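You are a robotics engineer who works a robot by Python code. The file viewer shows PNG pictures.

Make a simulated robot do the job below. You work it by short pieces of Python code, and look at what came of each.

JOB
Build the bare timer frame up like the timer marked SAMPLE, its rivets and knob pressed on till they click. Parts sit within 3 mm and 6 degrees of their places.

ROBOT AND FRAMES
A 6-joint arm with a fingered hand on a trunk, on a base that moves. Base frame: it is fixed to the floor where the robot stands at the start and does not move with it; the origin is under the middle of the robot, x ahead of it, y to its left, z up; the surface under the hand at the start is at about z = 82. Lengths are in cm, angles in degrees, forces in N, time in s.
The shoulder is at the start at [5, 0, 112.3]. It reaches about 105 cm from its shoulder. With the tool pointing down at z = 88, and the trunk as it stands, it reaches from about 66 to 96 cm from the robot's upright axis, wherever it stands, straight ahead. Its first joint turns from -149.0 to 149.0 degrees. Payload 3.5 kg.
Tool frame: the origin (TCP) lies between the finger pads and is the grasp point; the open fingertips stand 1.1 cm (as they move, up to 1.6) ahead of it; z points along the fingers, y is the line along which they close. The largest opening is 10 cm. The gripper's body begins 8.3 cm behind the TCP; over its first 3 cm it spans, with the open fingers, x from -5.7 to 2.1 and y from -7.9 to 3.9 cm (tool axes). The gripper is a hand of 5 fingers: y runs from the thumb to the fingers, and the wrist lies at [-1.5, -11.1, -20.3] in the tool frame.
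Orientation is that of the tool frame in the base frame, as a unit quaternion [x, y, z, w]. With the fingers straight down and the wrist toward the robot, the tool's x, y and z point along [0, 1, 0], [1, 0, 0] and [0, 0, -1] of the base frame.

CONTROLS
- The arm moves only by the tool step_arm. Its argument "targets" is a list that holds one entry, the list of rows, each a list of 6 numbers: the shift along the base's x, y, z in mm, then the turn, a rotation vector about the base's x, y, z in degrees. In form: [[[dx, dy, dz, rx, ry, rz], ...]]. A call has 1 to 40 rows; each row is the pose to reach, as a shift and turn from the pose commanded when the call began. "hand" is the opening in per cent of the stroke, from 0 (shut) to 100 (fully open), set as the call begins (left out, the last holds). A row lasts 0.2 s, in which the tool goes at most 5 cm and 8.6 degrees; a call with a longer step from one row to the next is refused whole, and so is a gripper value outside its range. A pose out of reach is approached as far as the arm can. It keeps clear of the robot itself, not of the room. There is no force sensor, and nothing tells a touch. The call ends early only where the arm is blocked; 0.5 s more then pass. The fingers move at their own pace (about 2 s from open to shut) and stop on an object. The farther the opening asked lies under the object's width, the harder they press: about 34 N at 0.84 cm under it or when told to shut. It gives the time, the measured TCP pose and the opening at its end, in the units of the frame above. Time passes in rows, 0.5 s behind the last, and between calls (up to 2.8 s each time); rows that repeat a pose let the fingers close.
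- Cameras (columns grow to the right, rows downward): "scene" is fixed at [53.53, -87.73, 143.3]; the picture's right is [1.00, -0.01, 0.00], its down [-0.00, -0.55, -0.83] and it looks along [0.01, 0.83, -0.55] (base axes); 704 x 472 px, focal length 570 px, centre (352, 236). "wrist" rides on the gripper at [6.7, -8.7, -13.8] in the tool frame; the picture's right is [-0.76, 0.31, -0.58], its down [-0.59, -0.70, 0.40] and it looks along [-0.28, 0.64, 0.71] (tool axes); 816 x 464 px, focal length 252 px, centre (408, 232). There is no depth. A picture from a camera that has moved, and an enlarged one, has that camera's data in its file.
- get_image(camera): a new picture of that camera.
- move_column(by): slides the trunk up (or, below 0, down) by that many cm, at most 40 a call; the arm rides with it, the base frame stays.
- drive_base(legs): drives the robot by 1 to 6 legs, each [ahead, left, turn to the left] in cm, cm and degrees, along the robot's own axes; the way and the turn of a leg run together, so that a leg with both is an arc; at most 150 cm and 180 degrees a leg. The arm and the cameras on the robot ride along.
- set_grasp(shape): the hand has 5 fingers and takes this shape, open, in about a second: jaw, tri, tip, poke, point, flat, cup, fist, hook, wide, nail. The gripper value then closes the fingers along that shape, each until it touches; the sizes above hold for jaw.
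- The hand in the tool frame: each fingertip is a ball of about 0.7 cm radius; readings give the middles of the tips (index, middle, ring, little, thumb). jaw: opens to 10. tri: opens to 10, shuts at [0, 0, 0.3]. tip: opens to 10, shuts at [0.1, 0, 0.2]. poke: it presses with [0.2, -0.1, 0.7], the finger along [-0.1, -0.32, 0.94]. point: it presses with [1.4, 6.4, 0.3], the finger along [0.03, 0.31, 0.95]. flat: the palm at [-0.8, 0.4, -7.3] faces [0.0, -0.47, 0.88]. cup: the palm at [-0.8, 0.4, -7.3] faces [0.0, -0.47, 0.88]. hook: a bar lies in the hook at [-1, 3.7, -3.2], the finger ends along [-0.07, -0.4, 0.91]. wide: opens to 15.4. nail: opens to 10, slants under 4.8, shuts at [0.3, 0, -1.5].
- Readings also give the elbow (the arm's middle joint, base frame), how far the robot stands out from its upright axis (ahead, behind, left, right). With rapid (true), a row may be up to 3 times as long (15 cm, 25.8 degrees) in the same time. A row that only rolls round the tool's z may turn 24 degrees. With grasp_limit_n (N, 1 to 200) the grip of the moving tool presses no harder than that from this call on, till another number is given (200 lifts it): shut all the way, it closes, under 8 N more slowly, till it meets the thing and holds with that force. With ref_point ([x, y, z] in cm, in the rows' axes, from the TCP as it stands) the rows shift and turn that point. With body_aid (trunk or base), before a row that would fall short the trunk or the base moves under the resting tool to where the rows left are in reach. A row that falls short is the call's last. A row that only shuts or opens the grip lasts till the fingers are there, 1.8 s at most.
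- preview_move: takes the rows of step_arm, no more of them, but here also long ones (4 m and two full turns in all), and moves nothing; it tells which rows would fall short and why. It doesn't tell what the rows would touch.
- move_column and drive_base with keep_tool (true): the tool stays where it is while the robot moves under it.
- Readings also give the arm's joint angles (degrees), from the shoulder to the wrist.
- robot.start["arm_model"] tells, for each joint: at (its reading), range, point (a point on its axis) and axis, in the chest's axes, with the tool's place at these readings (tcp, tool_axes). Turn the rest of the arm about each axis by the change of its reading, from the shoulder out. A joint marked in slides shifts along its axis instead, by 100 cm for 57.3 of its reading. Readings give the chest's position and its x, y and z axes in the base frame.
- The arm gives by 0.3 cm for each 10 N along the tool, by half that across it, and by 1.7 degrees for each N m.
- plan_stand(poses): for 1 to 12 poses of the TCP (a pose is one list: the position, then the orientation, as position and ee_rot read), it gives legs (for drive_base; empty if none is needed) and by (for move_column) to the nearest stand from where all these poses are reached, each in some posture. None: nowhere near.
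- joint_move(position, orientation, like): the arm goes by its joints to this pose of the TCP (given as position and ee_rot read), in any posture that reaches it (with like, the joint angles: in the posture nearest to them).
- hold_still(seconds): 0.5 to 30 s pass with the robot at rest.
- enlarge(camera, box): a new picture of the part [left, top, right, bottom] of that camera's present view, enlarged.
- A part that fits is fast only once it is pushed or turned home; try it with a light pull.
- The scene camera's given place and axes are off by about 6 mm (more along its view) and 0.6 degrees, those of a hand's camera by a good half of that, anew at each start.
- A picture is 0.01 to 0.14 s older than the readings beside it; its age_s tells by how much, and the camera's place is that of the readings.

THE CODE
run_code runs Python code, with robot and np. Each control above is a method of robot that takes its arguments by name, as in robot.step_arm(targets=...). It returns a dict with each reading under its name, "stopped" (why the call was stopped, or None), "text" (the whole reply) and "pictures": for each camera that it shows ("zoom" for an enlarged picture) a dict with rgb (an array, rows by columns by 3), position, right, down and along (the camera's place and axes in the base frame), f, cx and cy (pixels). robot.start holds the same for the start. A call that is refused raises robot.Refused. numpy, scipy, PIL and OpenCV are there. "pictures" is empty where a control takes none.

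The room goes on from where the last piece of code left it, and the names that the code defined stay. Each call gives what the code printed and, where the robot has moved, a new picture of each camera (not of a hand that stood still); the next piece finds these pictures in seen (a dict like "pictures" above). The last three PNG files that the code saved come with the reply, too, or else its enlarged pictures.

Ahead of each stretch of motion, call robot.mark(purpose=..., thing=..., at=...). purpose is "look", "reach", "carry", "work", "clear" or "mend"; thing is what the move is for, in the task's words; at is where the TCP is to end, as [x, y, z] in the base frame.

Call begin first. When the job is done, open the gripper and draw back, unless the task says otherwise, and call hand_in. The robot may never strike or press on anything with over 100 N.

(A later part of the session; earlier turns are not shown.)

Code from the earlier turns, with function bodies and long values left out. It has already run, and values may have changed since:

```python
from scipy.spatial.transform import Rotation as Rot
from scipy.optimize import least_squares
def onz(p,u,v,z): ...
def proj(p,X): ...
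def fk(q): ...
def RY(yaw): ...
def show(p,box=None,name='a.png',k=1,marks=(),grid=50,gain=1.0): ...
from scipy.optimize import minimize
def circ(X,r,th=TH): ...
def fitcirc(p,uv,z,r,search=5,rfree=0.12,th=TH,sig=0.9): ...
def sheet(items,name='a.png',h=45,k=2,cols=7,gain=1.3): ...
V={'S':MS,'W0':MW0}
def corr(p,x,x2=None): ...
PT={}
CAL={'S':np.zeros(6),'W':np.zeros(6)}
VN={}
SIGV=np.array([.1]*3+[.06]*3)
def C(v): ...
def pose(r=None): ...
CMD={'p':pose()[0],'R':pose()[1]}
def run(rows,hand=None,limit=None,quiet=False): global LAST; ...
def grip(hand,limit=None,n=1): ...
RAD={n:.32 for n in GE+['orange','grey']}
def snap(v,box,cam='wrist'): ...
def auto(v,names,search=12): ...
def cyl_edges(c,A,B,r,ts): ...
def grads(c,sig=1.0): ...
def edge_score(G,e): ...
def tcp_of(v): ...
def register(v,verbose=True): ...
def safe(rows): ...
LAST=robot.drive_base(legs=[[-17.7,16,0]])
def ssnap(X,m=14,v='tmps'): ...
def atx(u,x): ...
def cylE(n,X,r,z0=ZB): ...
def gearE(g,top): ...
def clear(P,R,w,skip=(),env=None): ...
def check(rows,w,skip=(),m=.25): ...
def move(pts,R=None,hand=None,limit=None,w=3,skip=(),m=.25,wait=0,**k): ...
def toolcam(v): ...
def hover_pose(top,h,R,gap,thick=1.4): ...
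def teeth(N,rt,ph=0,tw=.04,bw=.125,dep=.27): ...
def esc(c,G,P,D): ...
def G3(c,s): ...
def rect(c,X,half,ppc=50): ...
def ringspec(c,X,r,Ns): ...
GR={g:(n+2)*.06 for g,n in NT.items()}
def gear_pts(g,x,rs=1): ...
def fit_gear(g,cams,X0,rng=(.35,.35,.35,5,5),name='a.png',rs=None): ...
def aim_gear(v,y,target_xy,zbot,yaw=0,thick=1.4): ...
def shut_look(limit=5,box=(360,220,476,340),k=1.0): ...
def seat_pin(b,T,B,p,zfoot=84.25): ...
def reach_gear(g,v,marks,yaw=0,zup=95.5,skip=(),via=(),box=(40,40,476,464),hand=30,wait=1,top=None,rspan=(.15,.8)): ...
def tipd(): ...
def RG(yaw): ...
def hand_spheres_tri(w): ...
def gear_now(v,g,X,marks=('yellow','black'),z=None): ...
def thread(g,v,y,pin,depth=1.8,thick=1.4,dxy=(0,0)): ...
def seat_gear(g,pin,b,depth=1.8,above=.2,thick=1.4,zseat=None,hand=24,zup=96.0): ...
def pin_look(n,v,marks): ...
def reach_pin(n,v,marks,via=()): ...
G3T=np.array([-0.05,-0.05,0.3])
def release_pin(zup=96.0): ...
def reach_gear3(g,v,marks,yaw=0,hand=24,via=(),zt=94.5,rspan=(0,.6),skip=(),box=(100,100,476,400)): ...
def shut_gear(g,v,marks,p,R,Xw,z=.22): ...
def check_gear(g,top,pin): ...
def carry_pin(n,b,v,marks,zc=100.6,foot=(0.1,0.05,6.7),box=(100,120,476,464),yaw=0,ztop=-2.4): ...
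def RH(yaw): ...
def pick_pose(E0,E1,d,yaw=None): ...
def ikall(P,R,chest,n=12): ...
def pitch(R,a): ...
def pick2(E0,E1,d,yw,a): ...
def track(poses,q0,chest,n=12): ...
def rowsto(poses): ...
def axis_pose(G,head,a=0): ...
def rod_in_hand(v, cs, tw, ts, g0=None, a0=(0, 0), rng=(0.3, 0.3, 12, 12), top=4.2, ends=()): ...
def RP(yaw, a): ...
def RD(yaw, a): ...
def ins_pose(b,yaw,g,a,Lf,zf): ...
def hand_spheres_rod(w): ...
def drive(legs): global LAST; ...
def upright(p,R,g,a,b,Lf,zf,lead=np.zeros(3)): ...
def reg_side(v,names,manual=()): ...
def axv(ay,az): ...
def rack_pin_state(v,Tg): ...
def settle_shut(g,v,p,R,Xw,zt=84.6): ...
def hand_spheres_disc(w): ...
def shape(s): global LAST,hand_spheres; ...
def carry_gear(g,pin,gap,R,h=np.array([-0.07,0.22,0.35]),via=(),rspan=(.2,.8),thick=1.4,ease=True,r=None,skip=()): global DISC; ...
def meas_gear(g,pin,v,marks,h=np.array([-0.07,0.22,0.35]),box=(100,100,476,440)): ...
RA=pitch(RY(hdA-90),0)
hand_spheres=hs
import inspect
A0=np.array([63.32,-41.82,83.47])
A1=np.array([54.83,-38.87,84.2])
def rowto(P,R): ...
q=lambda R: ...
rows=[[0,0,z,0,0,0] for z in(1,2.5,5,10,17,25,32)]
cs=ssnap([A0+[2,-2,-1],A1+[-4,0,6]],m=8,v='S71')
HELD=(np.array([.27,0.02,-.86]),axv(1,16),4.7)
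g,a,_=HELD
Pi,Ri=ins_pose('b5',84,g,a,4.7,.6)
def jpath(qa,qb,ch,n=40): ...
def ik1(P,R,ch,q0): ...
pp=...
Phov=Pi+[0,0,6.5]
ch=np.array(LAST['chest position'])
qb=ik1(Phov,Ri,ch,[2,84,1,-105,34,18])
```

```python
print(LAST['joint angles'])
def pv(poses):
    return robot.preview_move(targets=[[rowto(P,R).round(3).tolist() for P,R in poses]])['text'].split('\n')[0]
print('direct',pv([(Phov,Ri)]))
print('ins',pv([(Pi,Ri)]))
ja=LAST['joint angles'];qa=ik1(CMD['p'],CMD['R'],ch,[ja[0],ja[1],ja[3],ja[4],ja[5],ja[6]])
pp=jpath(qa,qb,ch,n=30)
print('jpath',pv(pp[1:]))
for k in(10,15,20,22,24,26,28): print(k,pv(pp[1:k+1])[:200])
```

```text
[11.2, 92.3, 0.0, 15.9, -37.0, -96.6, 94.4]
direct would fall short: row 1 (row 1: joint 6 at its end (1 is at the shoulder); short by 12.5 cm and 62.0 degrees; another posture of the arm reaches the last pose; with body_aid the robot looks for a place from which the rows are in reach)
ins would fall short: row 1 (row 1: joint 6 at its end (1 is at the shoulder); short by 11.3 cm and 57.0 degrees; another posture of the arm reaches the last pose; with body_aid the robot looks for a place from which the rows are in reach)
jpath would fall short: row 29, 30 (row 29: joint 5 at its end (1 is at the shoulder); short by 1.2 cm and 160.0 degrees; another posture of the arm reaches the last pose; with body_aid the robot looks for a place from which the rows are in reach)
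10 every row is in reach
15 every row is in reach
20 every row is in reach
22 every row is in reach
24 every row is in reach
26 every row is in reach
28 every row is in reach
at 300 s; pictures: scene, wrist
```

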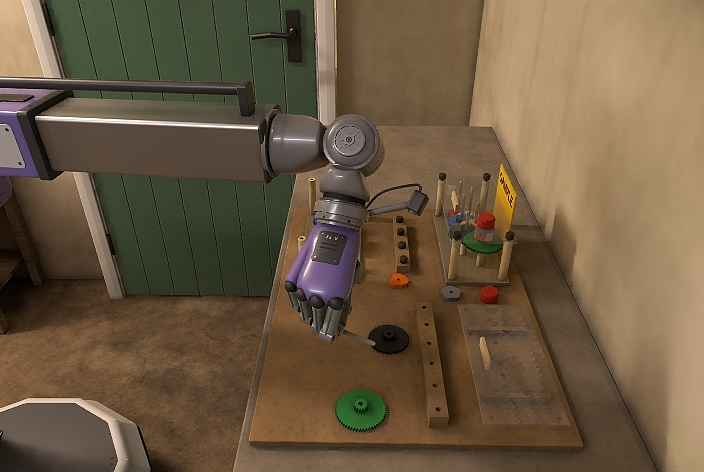

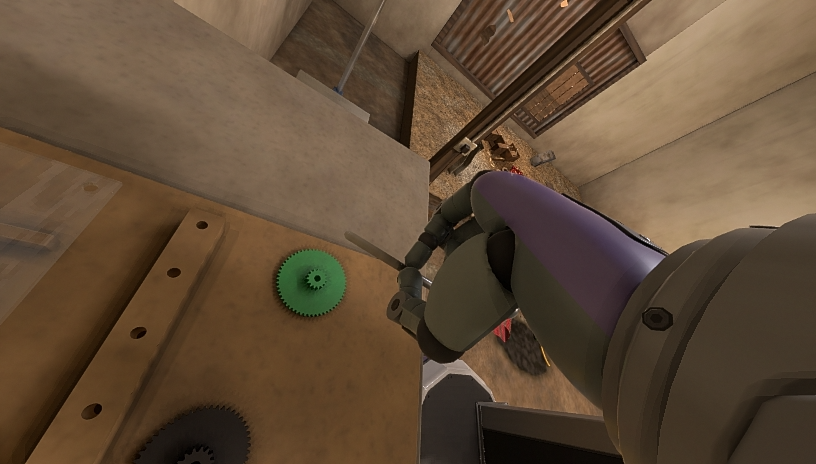

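```python
def rows_of(poses):
    out=[];prev=np.zeros(3)
    for P,R in poses:
        r=rowto(P,R);v=r[3:];n=np.linalg.norm(v)
        if n>1e-6:
            alt=v/n*(n-360)
            if np.linalg.norm(alt-prev)<np.linalg.norm(v-prev): v=alt
        prev=v;out.append(np.r_[r[:3],v])
    return np.array(out)
rows=rows_of(pp[1:]);print(np.linalg.norm(rows[:,3:],axis=1).round(0))
r=robot.preview_move(targets=[rows.round(3).tolist()]);print(r['text']);print({k:v for k,v in r.items() if k not in('pictures','text')})
d=[np.degrees(Rot.from_matrix(b[1]@a_[1].T).magnitude()) for a_,b in zip(pp[:-1],pp[1:])];print(np.round(d,1),np.linalg.norm(np.diff(rows[:,3:],axis=0),axis=1).round(1),np.linalg.norm(np.diff(rows[:,:3],axis=0),axis=1).round(0))
# on to the depth of insertion
rows2=rows_of(pp[1:]+[(Pi+[0,0,z],Ri) for z in(4,2,0,-2.6)]);print(robot.preview_move(targets=[rows2.round(3).tolist()])['text'])
for dz in(6.5,0,-2.6): print(ikall(Pi+[0,0,dz],Ri,ch))
```

```text
[  6.  11.  17.  23.  29.  35.  41.  47.  54.  60.  66.  73.  79.  85.  92.  98. 105. 112. 118. 125. 131. 138. 145. 151. 158. 165. 171. 178. 185. 191.]
every row is in reach
fingertips at the last pose, as now bent (base frame): [[47.4, -1.9, 99.7], [44.8, -3.6, 101.8], [44.5, -3.9, 103.4], [44.1, -3.6, 104.5], [47.4, -3.3, 99.9]]
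{'stopped': None, 'every row is in reach': '', 'fingertips at the last pose, as now bent (base frame)': [[47.4, -1.9, 99.7], [44.8, -3.6, 101.8], [44.5, -3.9, 103.4], [44.1, -3.6, 104.5], [47.4, -3.3, 99.9]]}
[5.6 5.7 5.8 5.9 6.  6.1 6.1 6.2 6.3 6.3 6.4 6.5 6.5 6.5 6.6 6.6 6.6 6.7 6.7 6.7 6.7 6.7 6.7 6.7 6.7 6.7 6.7 6.7 6.6 6.6] [5.7 5.8 5.9 6.  6.1 6.1 6.2 6.3 6.3 6.4 6.5 6.5 6.6 6.6 6.6 6.7 6.7 6.7 6.8 6.8 6.8 6.8 6.8 6.8 6.8 6.7 6.7 6.7 6.7] [ 8.  8.  8.  8.  8.  9.  9. 10. 11. 11. 12. 13. 14. 14. 15. 16. 17. 18. 18. 19. 20. 21. 21. 22. 23. 23. 24. 25. 25.]
every row is in reach
fingertips at the last pose, as now bent (base frame): [[47.4, -1.9, 90.6], [44.8, -3.6, 92.7], [44.5, -3.9, 94.3], [44.1, -3.6, 95.4], [47.4, -3.3, 90.8]]
[[2.0, 84.0, 1.0, -105.0, 34.0, 18.0], [2.0, 84.0, 1.0, 75.0, -34.0, -162.0]]
[[2.0, 77.0, 2.0, -94.0, 33.0, 5.0], [2.0, 77.0, 2.0, 86.0, -33.0, -175.0]]
[[2.0, 74.0, 2.0, -90.0, 33.0, -0.0], [2.0, 74.0, 2.0, 90.0, -33.0, 180.0]]
at 300 s; pictures: scene, wrist
```

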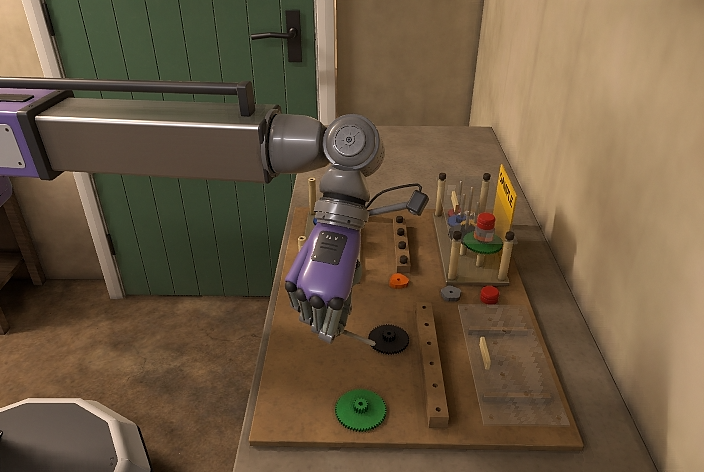

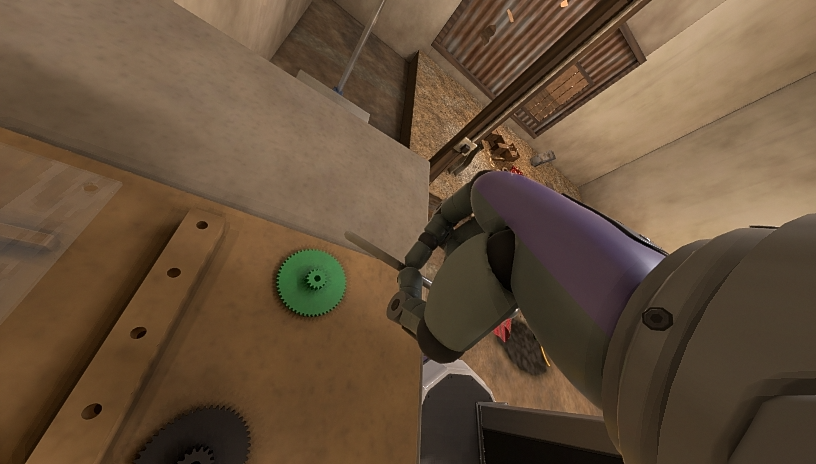

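```python
def trap(n,na=3,nb=2):
    v=np.ones(n);v[:na]=np.arange(1,na+1)/(na+1)
    if nb: v[-nb:]=np.arange(nb,0,-1)/(nb+1)
    return np.cumsum(v)/v.sum()
def jpose(x,ch):
    T=fk([x[0],x[1],0,x[2],x[3],x[4],x[5]]);return T[:3,3]+ch,T[:3,:3]
ts=trap(28,3,3);poses=[jpose(qa*(1-t)+qb*t,ch) for t in ts]+[(Phov,Ri)]*3
dzs=np.zeros(31);dzs[-6:]=[.3,1.1,2.5,4.2,5.5,6.1]
poses=[(P-[0,0,d],R) for (P,R),d in zip(poses,dzs)]
rows=rows_of(poses);print(np.linalg.norm(np.diff(rows[:,3:],axis=0),axis=1).max(),np.linalg.norm(np.diff(rows[:,:3],axis=0),axis=1).max())
check(rows,1.0,(),.9);safe(rows)
robot.mark(purpose='carry',thing='last pin into its boss',at=Pi.round(2).tolist())
run(rows);print(LAST['joint angles'],tipd())
```

```text
8.137715199666289 28.88487144804912
clearance (1.1, 'b5', 'rod', [49.3, -2.6, 93.7])
t 306.4 rows 31 pos [49.18 -2.52 93.65] err [-0.073  0.056 -0.047] rot err [-0.112 -0.584  0.324] w 0.01 tips [0.58, 0.5, -1.63] [-0.86, -1.58, -4.71] [0.34, -0.7, -1.7] stop None
[1.8, 77.0, 0.0, 1.7, -94.0, 33.2, 4.7] 1.2257650672131262
at 306 s; pictures: scene, wrist
```

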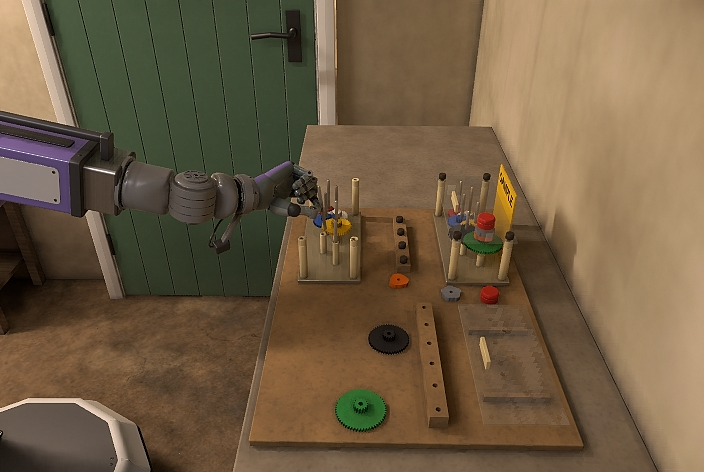

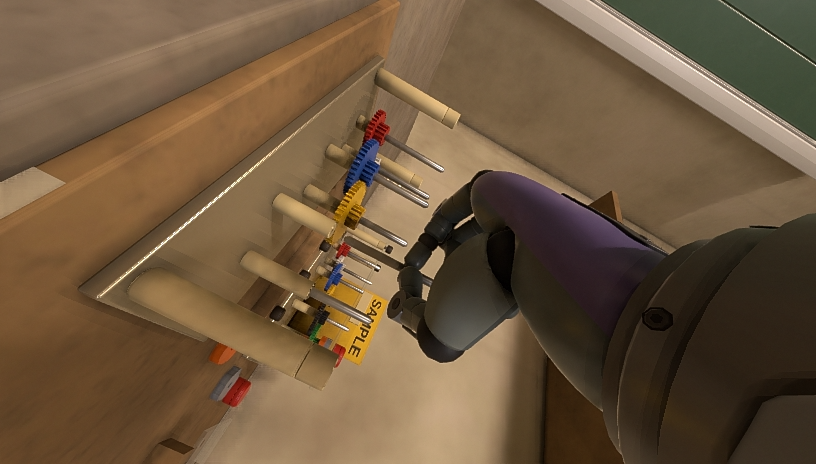

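```python
snap('W72',[230,90,480,400]);c=C('W72');p,R=pose()
cs=ssnap([PT['b5']+[-3,0,-2],PT['b5']+[4,0,11]],m=8,v='S72')
mk=[proj(c,circ(PT[k],r_)) for k,r_ in(('pFL',.7),('pNL',.7),('b5',.5),('b6',.5))]
for k in('pin2','pin3','pin4','pin6'): mk+=list(cyl_edges(c,PT[k],PT['b'+k[-1]],.3,np.linspace(.0,.97,30)))
show(c,None,'c.png',k=.8,gain=1.3,marks=mk)
print(RAD)
g,a,T_,B_=rod_in_hand('W72',cs,[(.02,.42)],[(.02,.42),(.6,.97)],g0=np.array([.27,0,-.85]),a0=(0,18),rng=(.35,.35,10,12),top=4.7)
```

```text
{'red': 0.32, 'white': 0.32, 'blue': 0.32, 'yellow': 0.32, 'black': 0.32, 'green': 0.32, 'orange': 0.32, 'grey': 0.32, 'pFL': 0.68, 'pFR': 0.68, 'pNL': 0.68, 'pNR': 0.68, 'b1': 0.58, 'b2': 0.58, 'b3': 0.58, 'b4': 0.58, 'b5': 0.58, 'b6': 0.58, 'k5': 0.37}
grip [ 0.27   0.072 -0.807] axis [0.929 0.072 0.364] [ 4.119 21.335] top [48.794 -2.427 88.901] foot [47.827 -2.817 97.941]
at 306 s; pictures: c.png, a.png, b.png
```

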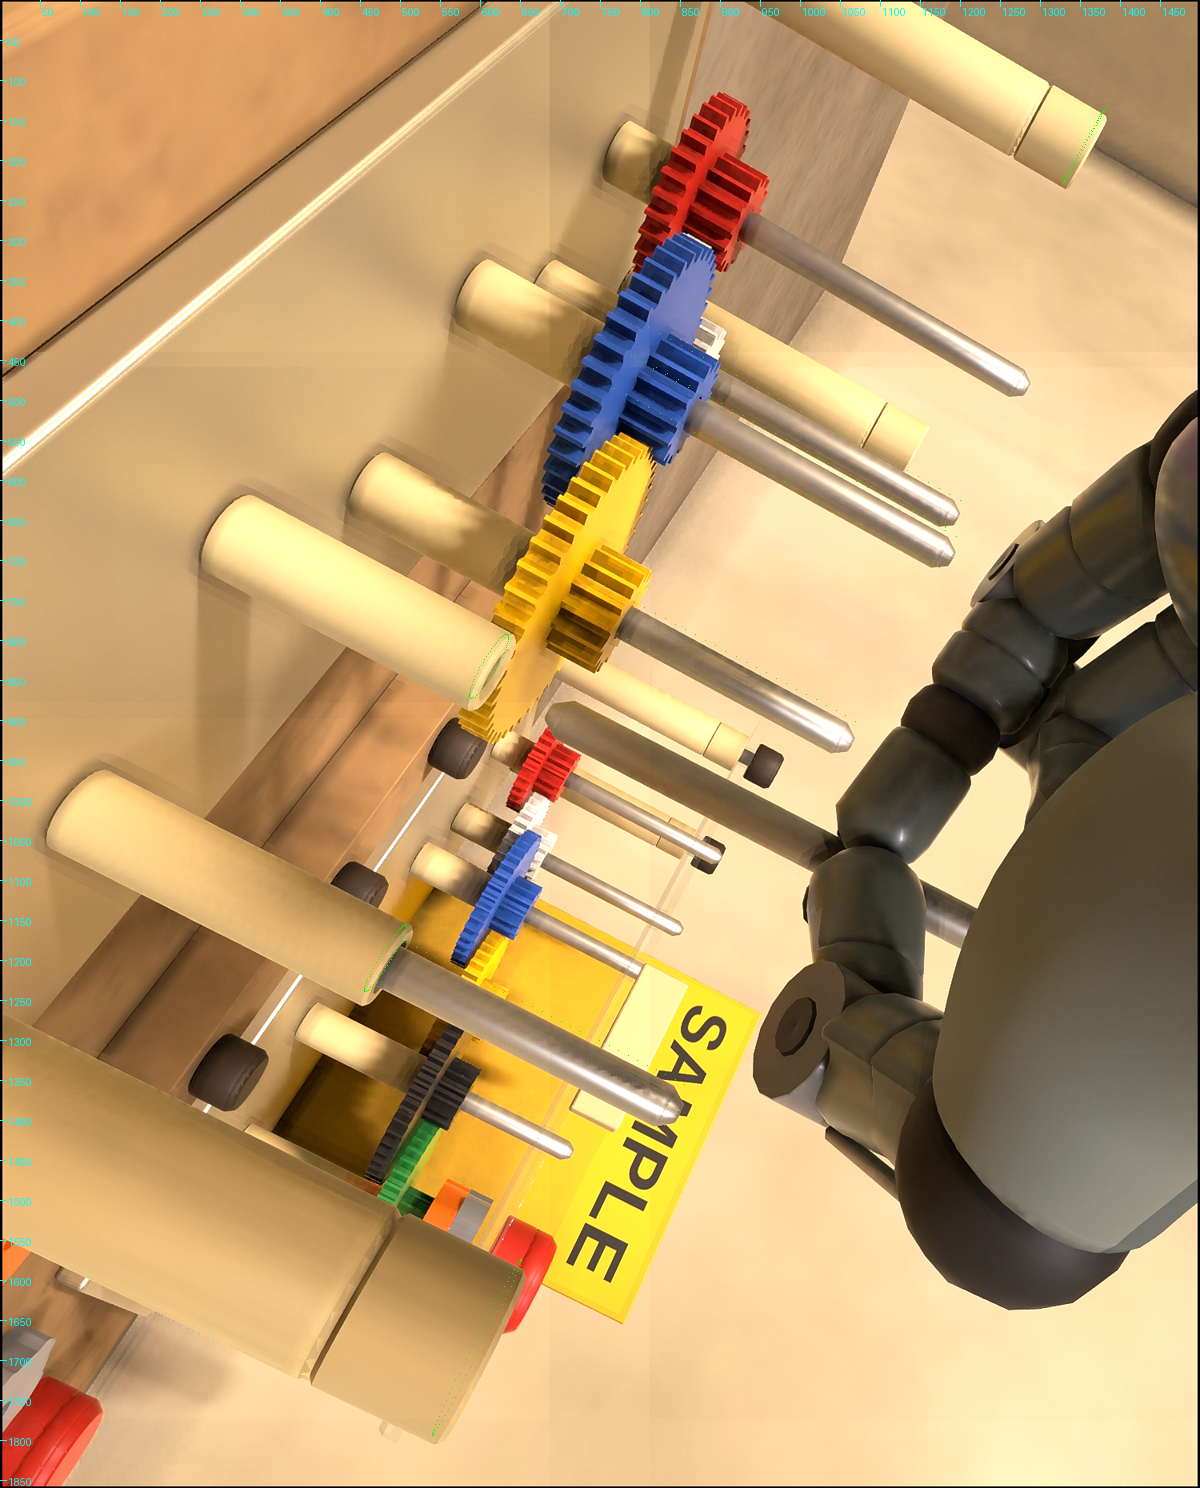

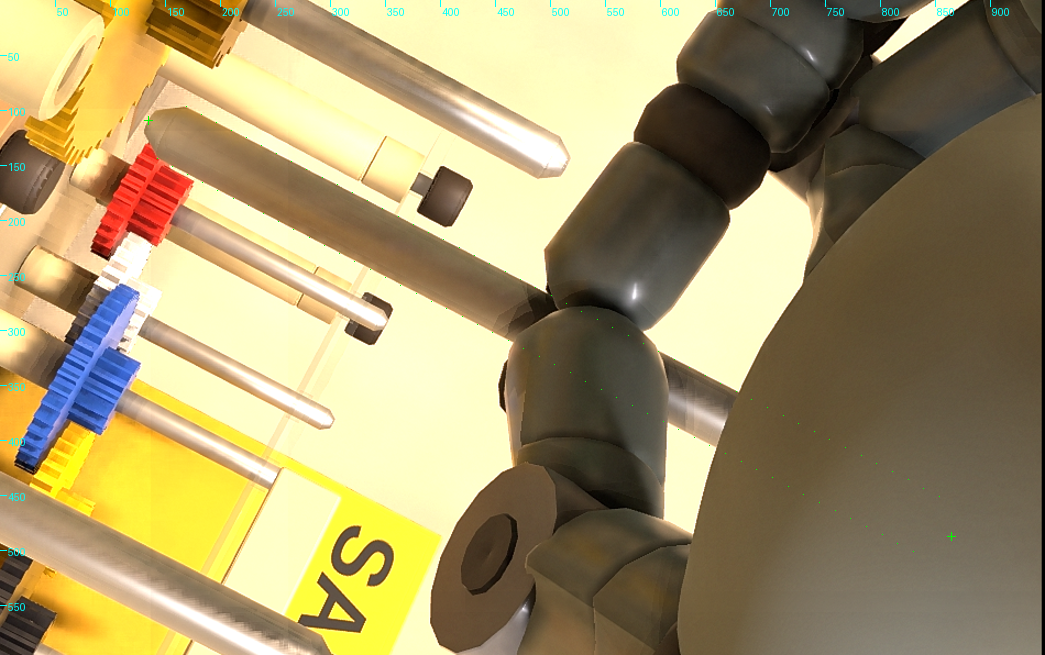

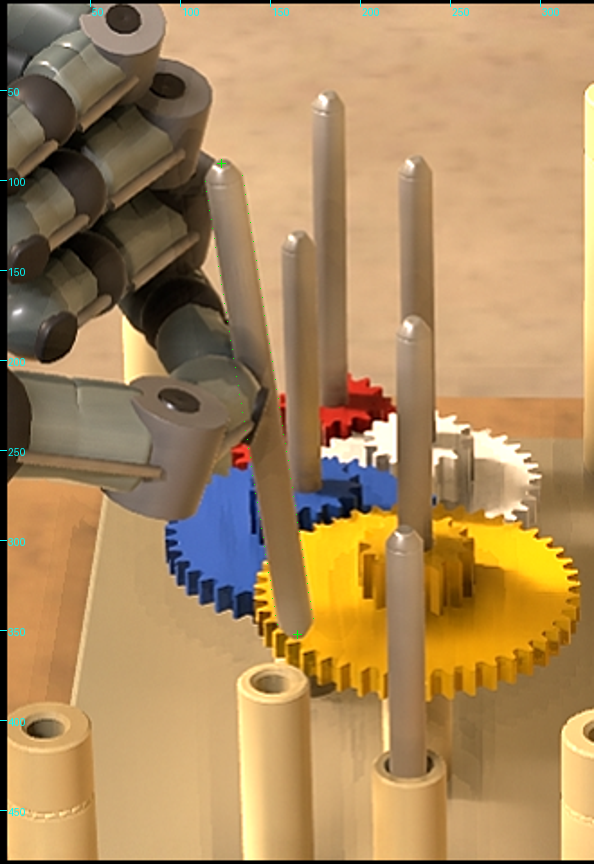

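```python
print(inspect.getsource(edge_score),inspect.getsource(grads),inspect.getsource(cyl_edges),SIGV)
def reg_cyl(v,items,sig=(4,2,1.2)):
    x=np.zeros(6)
    c0=corr(V[v],CAL['W'])
    for sg in sig:
        G=grads(c0,sg)
        def f(x):
            c=corr(V[v],CAL['W'],x);s=0
            for T,B,r,t in items:
                for e in cyl_edges(c,T,B,r,np.linspace(*t,25)): s+=edge_score(G,e)
            return s
        s0=abs(f(x))+1e-9
        x=minimize(lambda y:-f(y*SIGV)/s0*200+.5*np.sum(y**2),x/SIGV,method='Nelder-Mead',options=dict(initial_simplex=np.vstack([x/SIGV,x/SIGV+.5*np.eye(6)]),maxfev=1200,xatol=1e-2,fatol=1e-2)).x*SIGV
    VN[v]=x;p,R=tcp_of(v);print(v,x,p,p-CMD['p'],np.degrees(Rot.from_matrix(R@CMD['R'].T).as_rotvec()));return p,R
dn=lambda k,z:np.r_[PT[k][:2],z]
SIDE=[(PT['pin3'],dn('b3',88.2),.3,(.1,.9)),(PT['pin4'],dn('b4',88.9),.3,(.1,.9)),(PT['pin6'],dn('b6',88.8),.3,(.1,.9)),
 (PT['b5'],dn('b5',84.1),.6,(.15,.9)),(PT['b6'],dn('b6',84.1),.6,(.1,.9)),(PT['pFL'],dn('pFL',84.1),.7,(.03,.4)),(PT['pNL'],dn('pNL',84.1),.7,(.03,.5))]
p,R=reg_cyl('W72',SIDE);c=C('W72')
mk=[proj(c,circ(PT[k],r_)) for k,r_ in(('pFL',.7),('pNL',.7),('b5',.6),('b6',.6))]
for T,B,r_,t in SIDE: mk+=list(cyl_edges(c,T,B,r_,np.linspace(0,1,60)))
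show(c,[150,500,1200,1400],'c.png',k=1.3,gain=1.0,marks=mk)
g,a,T_,B_=rod_in_hand('W72',cs,[(.04,.42)],[(.04,.42),(.6,.97)],g0=np.array([.27,0,-.85]),a0=(0,18),rng=(.35,.35,10,12),top=4.7)
```

```text
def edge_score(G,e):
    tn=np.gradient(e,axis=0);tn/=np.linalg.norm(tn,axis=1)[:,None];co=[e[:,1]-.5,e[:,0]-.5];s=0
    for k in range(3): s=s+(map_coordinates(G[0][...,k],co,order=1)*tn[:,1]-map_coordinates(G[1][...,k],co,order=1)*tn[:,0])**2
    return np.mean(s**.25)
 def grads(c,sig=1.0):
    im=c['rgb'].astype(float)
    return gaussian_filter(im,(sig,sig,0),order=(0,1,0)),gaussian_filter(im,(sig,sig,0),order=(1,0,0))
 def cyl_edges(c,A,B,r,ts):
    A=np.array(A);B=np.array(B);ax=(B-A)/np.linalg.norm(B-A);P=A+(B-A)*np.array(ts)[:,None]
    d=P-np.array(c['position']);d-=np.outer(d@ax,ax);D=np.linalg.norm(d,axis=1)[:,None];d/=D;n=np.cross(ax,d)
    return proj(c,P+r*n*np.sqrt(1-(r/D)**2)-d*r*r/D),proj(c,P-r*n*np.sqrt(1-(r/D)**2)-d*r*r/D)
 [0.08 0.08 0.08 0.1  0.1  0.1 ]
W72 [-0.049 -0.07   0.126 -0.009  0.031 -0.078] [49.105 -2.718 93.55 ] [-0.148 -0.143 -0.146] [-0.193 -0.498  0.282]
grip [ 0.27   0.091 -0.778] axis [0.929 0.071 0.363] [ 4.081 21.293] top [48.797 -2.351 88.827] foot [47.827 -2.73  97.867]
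at 306 s; pictures: c.png, a.png, b.png
```

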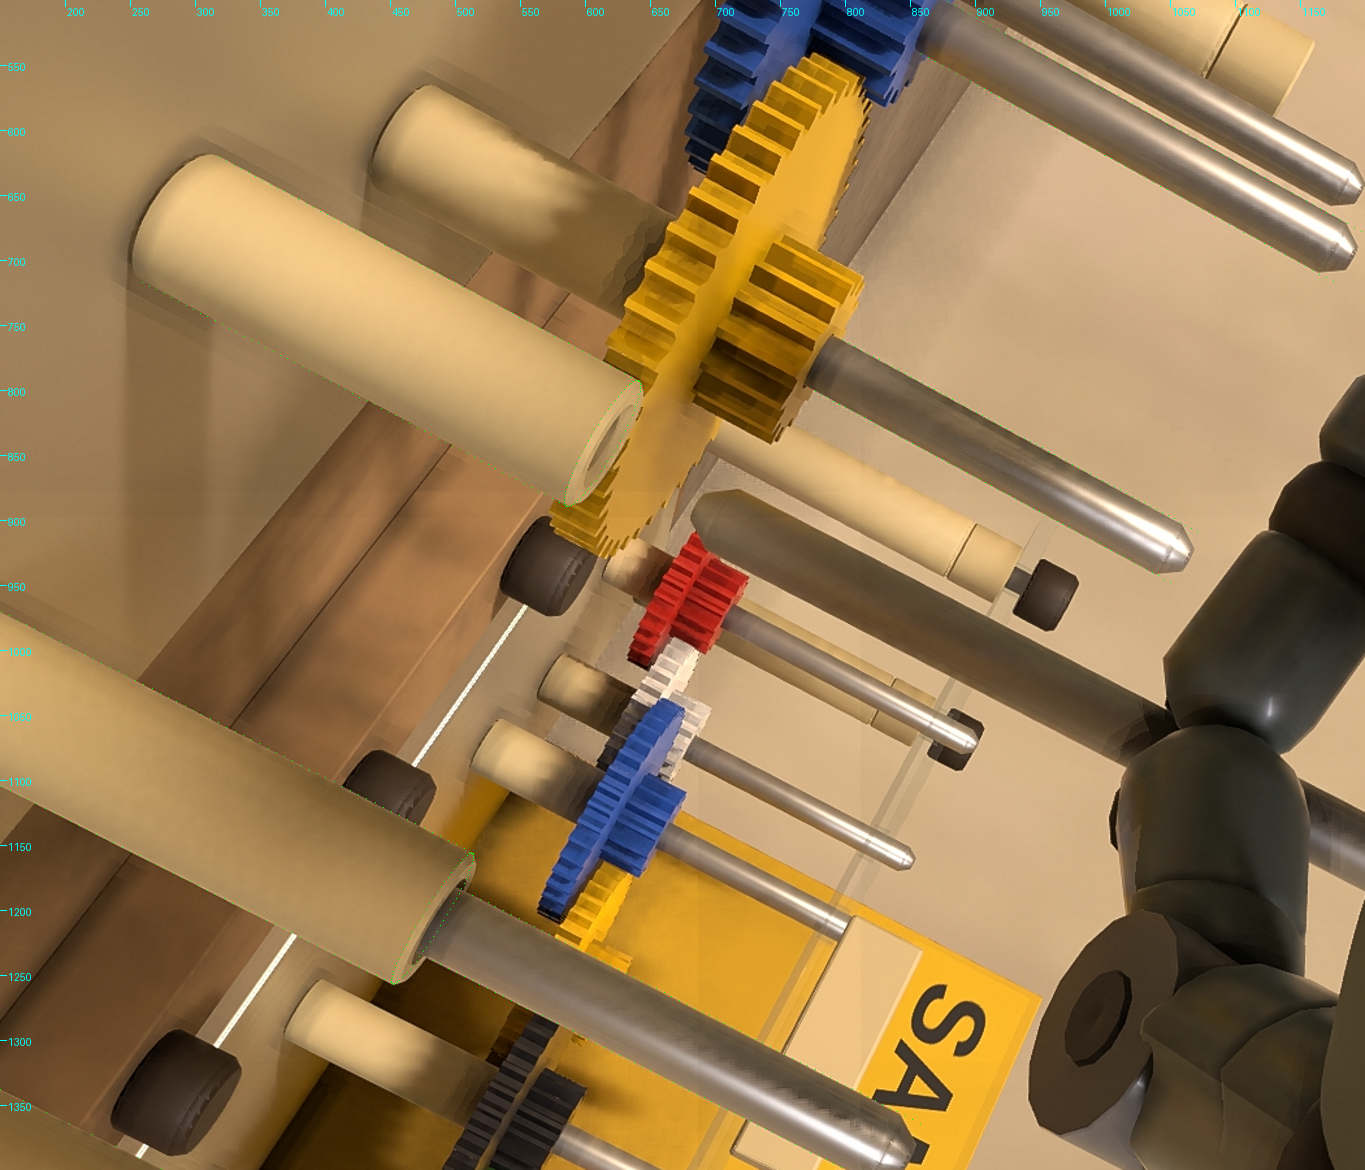

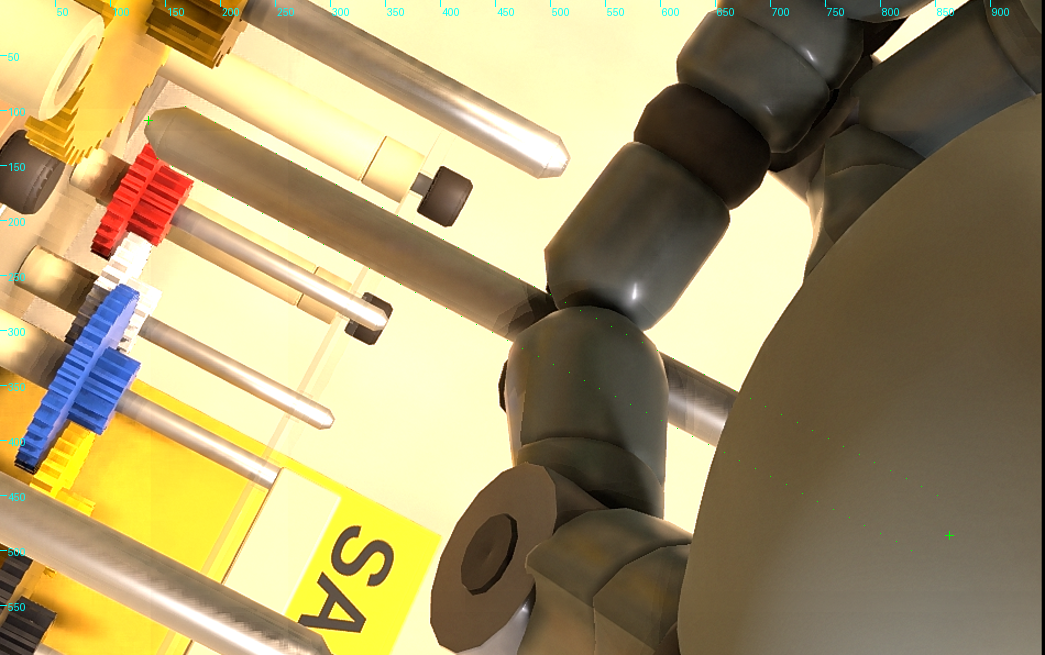

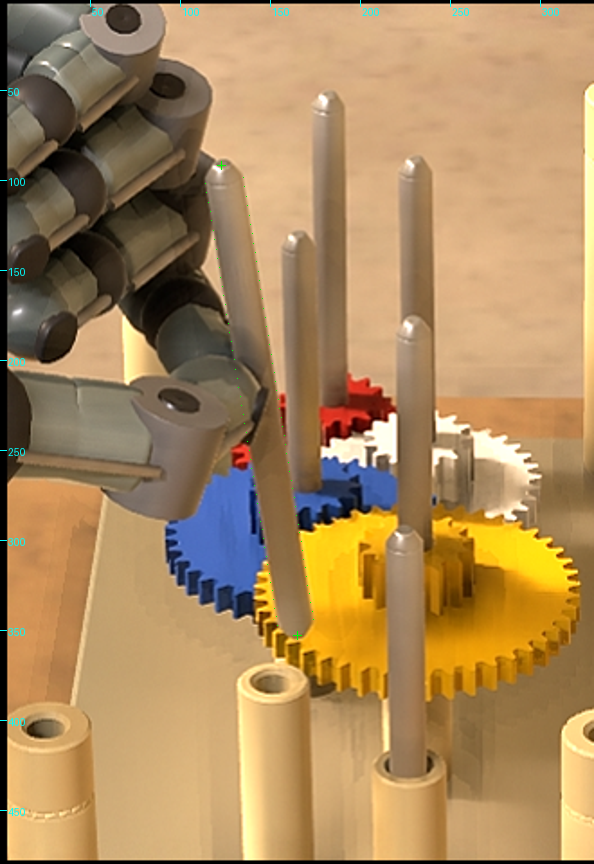

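```python
CMD['p'],CMD['R']=p.copy(),R.copy();HELD=(g,a,4.7)
P1,Rn=upright(p,R,g,a,'b5',4.7,.4,lead=R@np.array([0,0,.008]));P2=P1-[0,0,.5]
r1=rowto(P1,Rn);r2=rowto(P2,Rn);rows=np.array([r1*.5,r1,r2]);print(rows.round(1))
check(rows,1.0,('b5',),.5);safe(rows)
robot.mark(purpose='carry',thing='last pin into its boss',at=(P2-[0,0,1.6]).round(2).tolist())
run(rows);print(tipd())
snap('W73',[230,90,480,400]);cs=ssnap([PT['b5']+[-3,0,-2],PT['b5']+[4,0,11]],m=8,v='S73')
p,R=reg_cyl('W73',SIDE)
g,a,T_,B_=rod_in_hand('W73',cs,[(.04,.42)],[(.04,.42),(.6,.97)],g0=np.array([.27,0.05,-.8]),a0=(3,21),rng=(.35,.35,8,8),top=4.7)
```

```text
[[  0.3   0.4  -2.5  -1.2   3.3   0. ]
 [  0.6   0.8  -5.1  -2.3   6.5   0. ]
 [  0.6   0.8 -10.1  -2.3   6.5   0. ]]
clearance (0.91, 'yelloww', 'rod', [49.2, -2.6, 92.5])
t 307.3 rows 3 pos [49.14 -2.37 92.52] err [-0.028  0.264 -0.022] rot err [-0.174  0.247  0.044] w 0.01 tips [0.58, 0.5, -1.63] [-0.86, -1.58, -4.71] [0.34, -0.7, -1.7] stop None
1.2257650672131262
W73 [-0.052 -0.055  0.089 -0.123  0.015 -0.051] [49.136 -2.643 92.659] [-0.033 -0.009  0.117] [-0.083  0.246  0.017]
grip [ 0.27   0.09  -0.781] axis [0.926 0.073 0.371] [ 4.205 21.782] top [48.309 -2.469 87.995] foot [48.335 -2.476 97.095]
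at 307 s; pictures: scene, wrist, a.png, b.png
```

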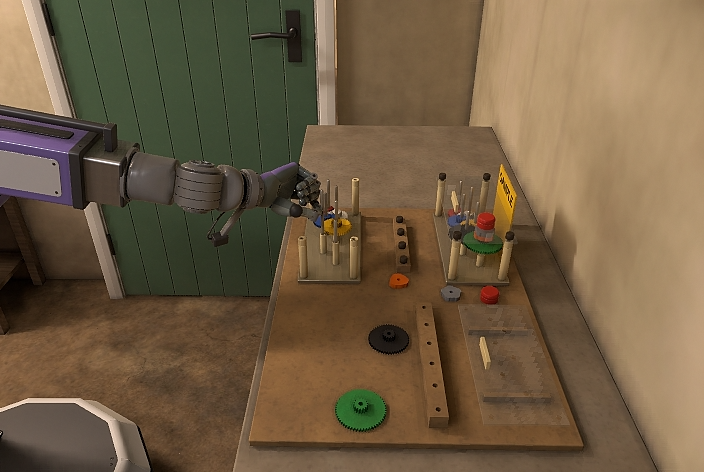

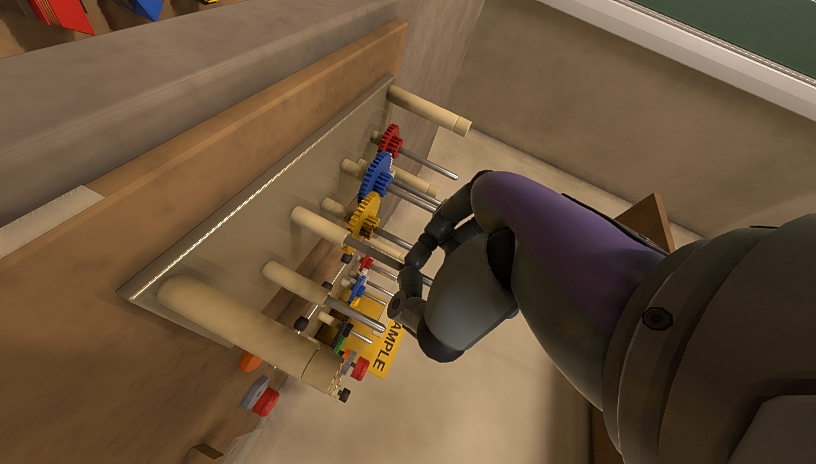

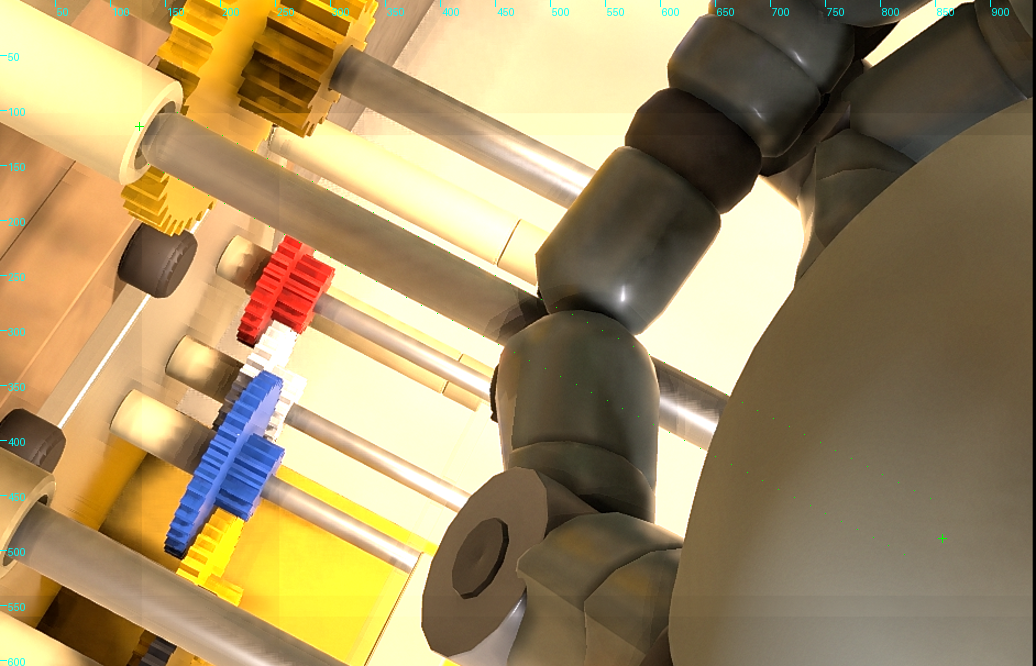

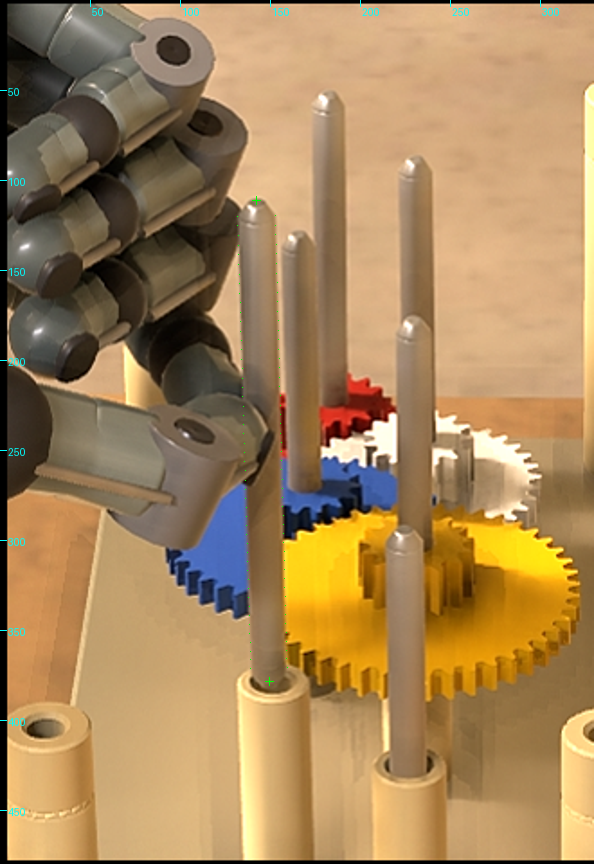

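```python
CMD['p'],CMD['R']=p.copy(),R.copy();HELD=None
rows=np.array([[.4,0,-3,0,0,0],[.4,0,-8,0,0,0],[.4,0,-14,0,0,0],[.4,0,-18,0,0,0]],float)
check(rows,1.4,('b5',),.4);safe(rows);run(rows);print(tipd())
robot.mark(purpose='clear',thing='last pin',at=CMD['p'].round(2).tolist())
grip(14,None,1);print(tipd())
cs=ssnap([PT['b5']+[-3,0,-2],PT['b5']+[4,0,11]],m=8,v='S74');PT['pin5']=np.r_[PT['b5'][:2],93.07]
show(cs,None,'b.png',k=2,gain=1.3,marks=[proj(cs,PT['pin5'])])
```

```text
clearance (1.59, 'pNL', 'thumb', [49.2, -2.6, 90.9])
t 308.4 rows 4 pos [49.22 -2.41 90.94] err [0.044 0.233 0.081] rot err [ 0.079  0.246 -0.014] w 0.01 tips [0.58, 0.5, -1.63] [-0.86, -1.58, -4.71] [0.27, -0.84, -1.52] stop None
1.3797825915701356
t 310.2 rows 1 pos [49.21 -2.41 90.95] err [0.034 0.233 0.091] rot err [ 0.079  0.246 -0.014] w 1.47 tips [0.4, 1.53, -1.57] [-0.91, -1.38, -3.38] [0.31, -1.46, -1.43] stop None
2.994628524541901
at 310 s; pictures: scene, wrist, b.png
```

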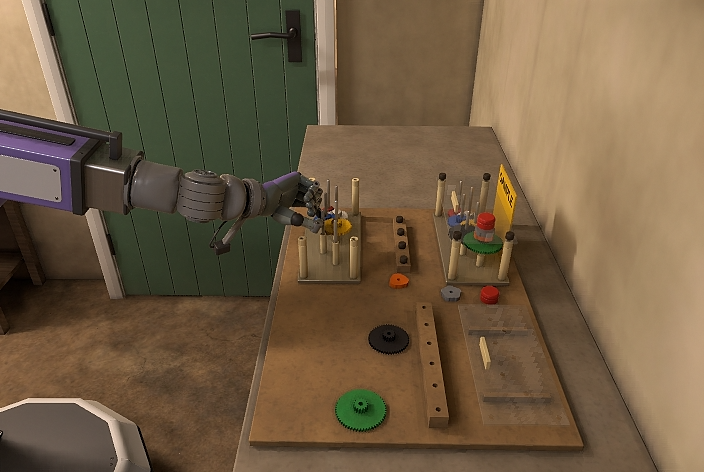

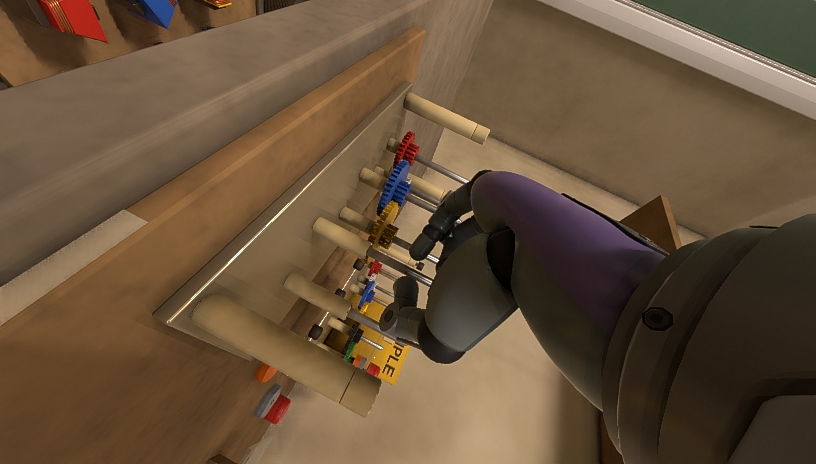

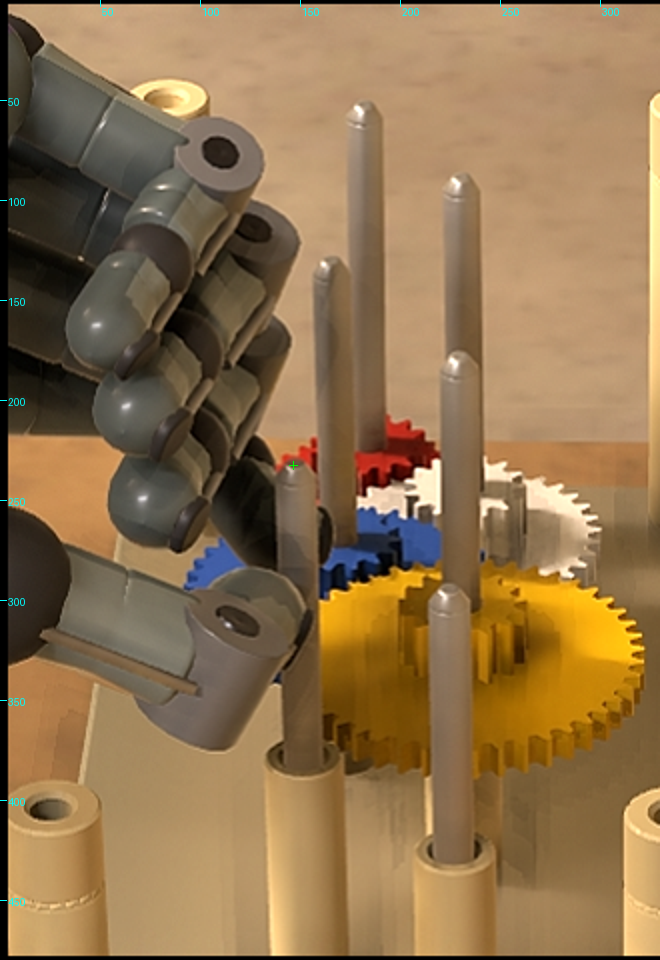

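```python
cylE('pin5',PT['pin5'],.3)
old=hand_spheres;hand_spheres=hand_spheres_disc
for yaw in(0,-15,-30,-45,-60):
    R_=RY(yaw);print(yaw,clear(PT['black']-R_@G3T,R_,2.4,('black','blackw','board')))
for yaw in(-10,-5,0,5,10):
    R_=RY(yaw);h=np.array([-.07,.22,.35]);print(yaw,[clear(PT['b5']+[0,0,1.4+z]-R_@h,R_,w,('pin5',)) for z,w in((3,1.4),(2,1.4),(1.5,1.4),(1.5,2.4),(.5,1.4))])
hand_spheres=old
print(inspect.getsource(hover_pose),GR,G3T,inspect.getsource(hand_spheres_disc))
```

```text
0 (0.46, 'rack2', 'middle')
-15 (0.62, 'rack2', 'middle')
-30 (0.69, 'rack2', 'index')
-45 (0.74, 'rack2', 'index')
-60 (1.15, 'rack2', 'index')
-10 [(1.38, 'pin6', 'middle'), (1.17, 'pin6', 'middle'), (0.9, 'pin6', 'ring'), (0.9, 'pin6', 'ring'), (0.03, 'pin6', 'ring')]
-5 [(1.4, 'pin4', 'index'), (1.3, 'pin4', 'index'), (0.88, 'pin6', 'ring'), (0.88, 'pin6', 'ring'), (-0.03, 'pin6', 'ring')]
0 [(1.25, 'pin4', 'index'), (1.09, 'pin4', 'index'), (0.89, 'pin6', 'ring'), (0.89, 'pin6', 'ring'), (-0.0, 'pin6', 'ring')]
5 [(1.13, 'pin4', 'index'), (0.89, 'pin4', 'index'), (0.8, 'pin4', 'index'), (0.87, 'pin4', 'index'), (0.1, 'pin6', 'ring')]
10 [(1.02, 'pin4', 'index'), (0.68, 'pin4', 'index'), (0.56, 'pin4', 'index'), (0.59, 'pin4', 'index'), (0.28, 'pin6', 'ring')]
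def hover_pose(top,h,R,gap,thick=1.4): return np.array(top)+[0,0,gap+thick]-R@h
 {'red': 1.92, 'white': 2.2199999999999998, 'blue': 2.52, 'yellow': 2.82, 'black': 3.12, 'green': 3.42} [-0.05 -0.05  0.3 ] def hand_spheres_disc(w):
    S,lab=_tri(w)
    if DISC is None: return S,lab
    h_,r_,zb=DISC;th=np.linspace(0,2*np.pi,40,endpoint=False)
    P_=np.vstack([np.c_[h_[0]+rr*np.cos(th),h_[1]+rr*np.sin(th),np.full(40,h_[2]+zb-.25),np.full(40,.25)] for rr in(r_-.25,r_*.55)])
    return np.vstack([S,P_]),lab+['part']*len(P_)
at 310 s; pictures: none, as the robot has not moved
```

```python
Pu=CMD['p']+[-.6,0,8.0]
robot.mark(purpose='clear',thing='last pin',at=Pu.round(2).tolist())
move([Pu],w=1.4,m=.15,slow0=(1.5,1.0))
Rb=RY(-60);Pp=PT['black']-Rb@G3T
robot.mark(purpose='reach',thing='black gear',at=Pp.round(2).tolist())
shape('tri')
ch=np.array(LAST['chest position']);ja=LAST['joint angles'];q1=[ja[0],ja[1],ja[3],ja[4],ja[5],ja[6]]
qa=ik1(CMD['p'],CMD['R'],ch,q1);Pt=Pp+[0,0,6.5];qb=ik1(Pt,Rb,ch,[5,90,13,-25,-85,55]);print(qa.round(),qb.round())
n=23;ts=trap(n,3,2);poses=[jpose(qa*(1-t)+qb*t,ch) for t in ts]+[(Pt,Rb)]*5
dzs=np.zeros(n+5);dzs[-8:]=[.3,1.1,2.3,3.6,4.7,5.5,6.1,6.5]
poses=[(P-[0,0,d],R) for (P,R),d in zip(poses,dzs)];rows=rows_of(poses)
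print(np.linalg.norm(np.diff(rows[:,3:],axis=0),axis=1).max(),np.linalg.norm(np.diff(rows[:,:3],axis=0),axis=1).max())
check(rows[:10],10,(),.5);check(rows,2.4,('black','blackw','board'),.5);safe(rows)
run(rows,hand=24,limit=3);print(LAST['joint angles'])
```

```text
clearance (0.48, 'pin5', 'index', [49.2, -2.6, 90.9])
t 311.8 rows 6 pos [48.59 -2.4  98.74] err [ 0.014  0.243 -0.119] rot err [-0.097 -0.063  0.025] w 1.47 tips [0.4, 1.53, -1.57] [-0.86, -1.19, -3.19] [0.31, -1.46, -1.43] stop None
312.7 [48.61, -2.4, 98.71] [[0.76, 5.38, 0.0], [-0.9, 5.16, 0.4], [-2.32, -1.75, -4.1], [-3.33, -1.71, -4.9], [0.07, -5.55, 0.3]] None
[   2.   86.    1. -118.   37.   31.] [  5.  90.  14. -32. -70.  61.]
7.816973980570827 27.709340474420415
clearance (3.8, 'pin3', 'index', [48.6, -2.6, 98.9])
clearance (1.15, 'rack2', 'index', [59.0, -24.7, 84.9])
t 318.7 rows 28 pos [ 59.12 -24.49  84.93] err [0.131 0.233 0.031] rot err [-0.03   0.111  0.018] w 2.55 tips [0.75, 1.91, 0.35] [-0.96, 1.95, 0.5] [0.11, -1.97, 0.15] stop None
[4.3, 84.5, 0.0, 14.5, -33.1, -65.5, 64.3]
at 319 s; pictures: scene, wrist
```

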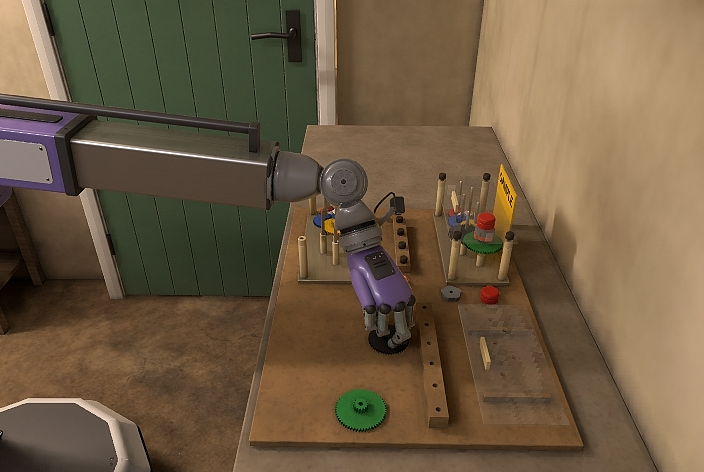

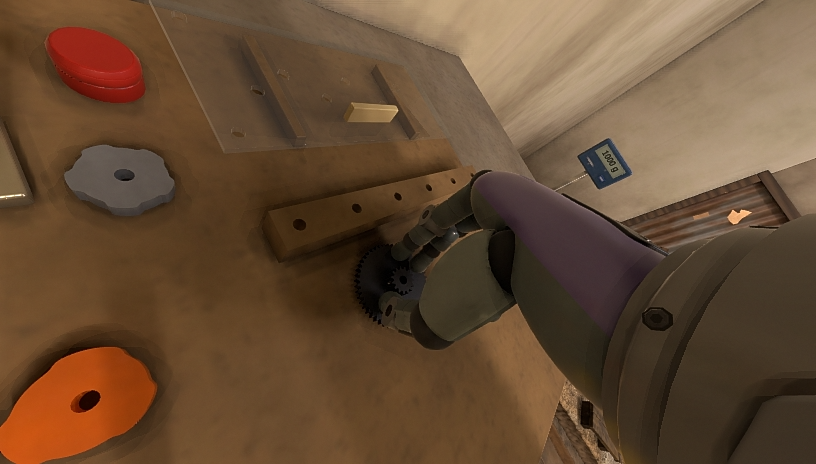

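```python
v='W75';snap(v,[0,0,480,464]);it=auto(v,['orange','grey','black'],search=40);register(v);sheet(it,'c.png',h=85,k=1.0)
c=C(v);p,R=tcp_of(v);u,rr=fitcirc(c,proj(c,PT['black']),84.6,.32,search=18,rfree=.05);Xw=onz(c,*u,84.6);print(Xw,rr,R.T@(Xw-p))
show(c,[u[0]-280,u[1]-260,u[0]+250,u[1]+300],'a.png',k=1.5,gain=2,marks=[u],grid=0)
show(c,[0,0,2800,1500],'b.png',k=.55,gain=1.5,grid=200)
```

```text
W75 VN [-0.003 -0.004  0.052  0.008 -0.095  0.   ] res {'orange': 0.9, 'grey': 0.7, 'black': 1.8} tcp [ 59.19  -24.511  84.944] tcp-cmd [0.201 0.212 0.045] rot [-0.05   0.199  0.018]
[ 58.92  -24.718  84.6  ] 0.32273915912422696 [-0.335  0.045  0.345]
at 319 s; pictures: c.png, a.png, b.png
```

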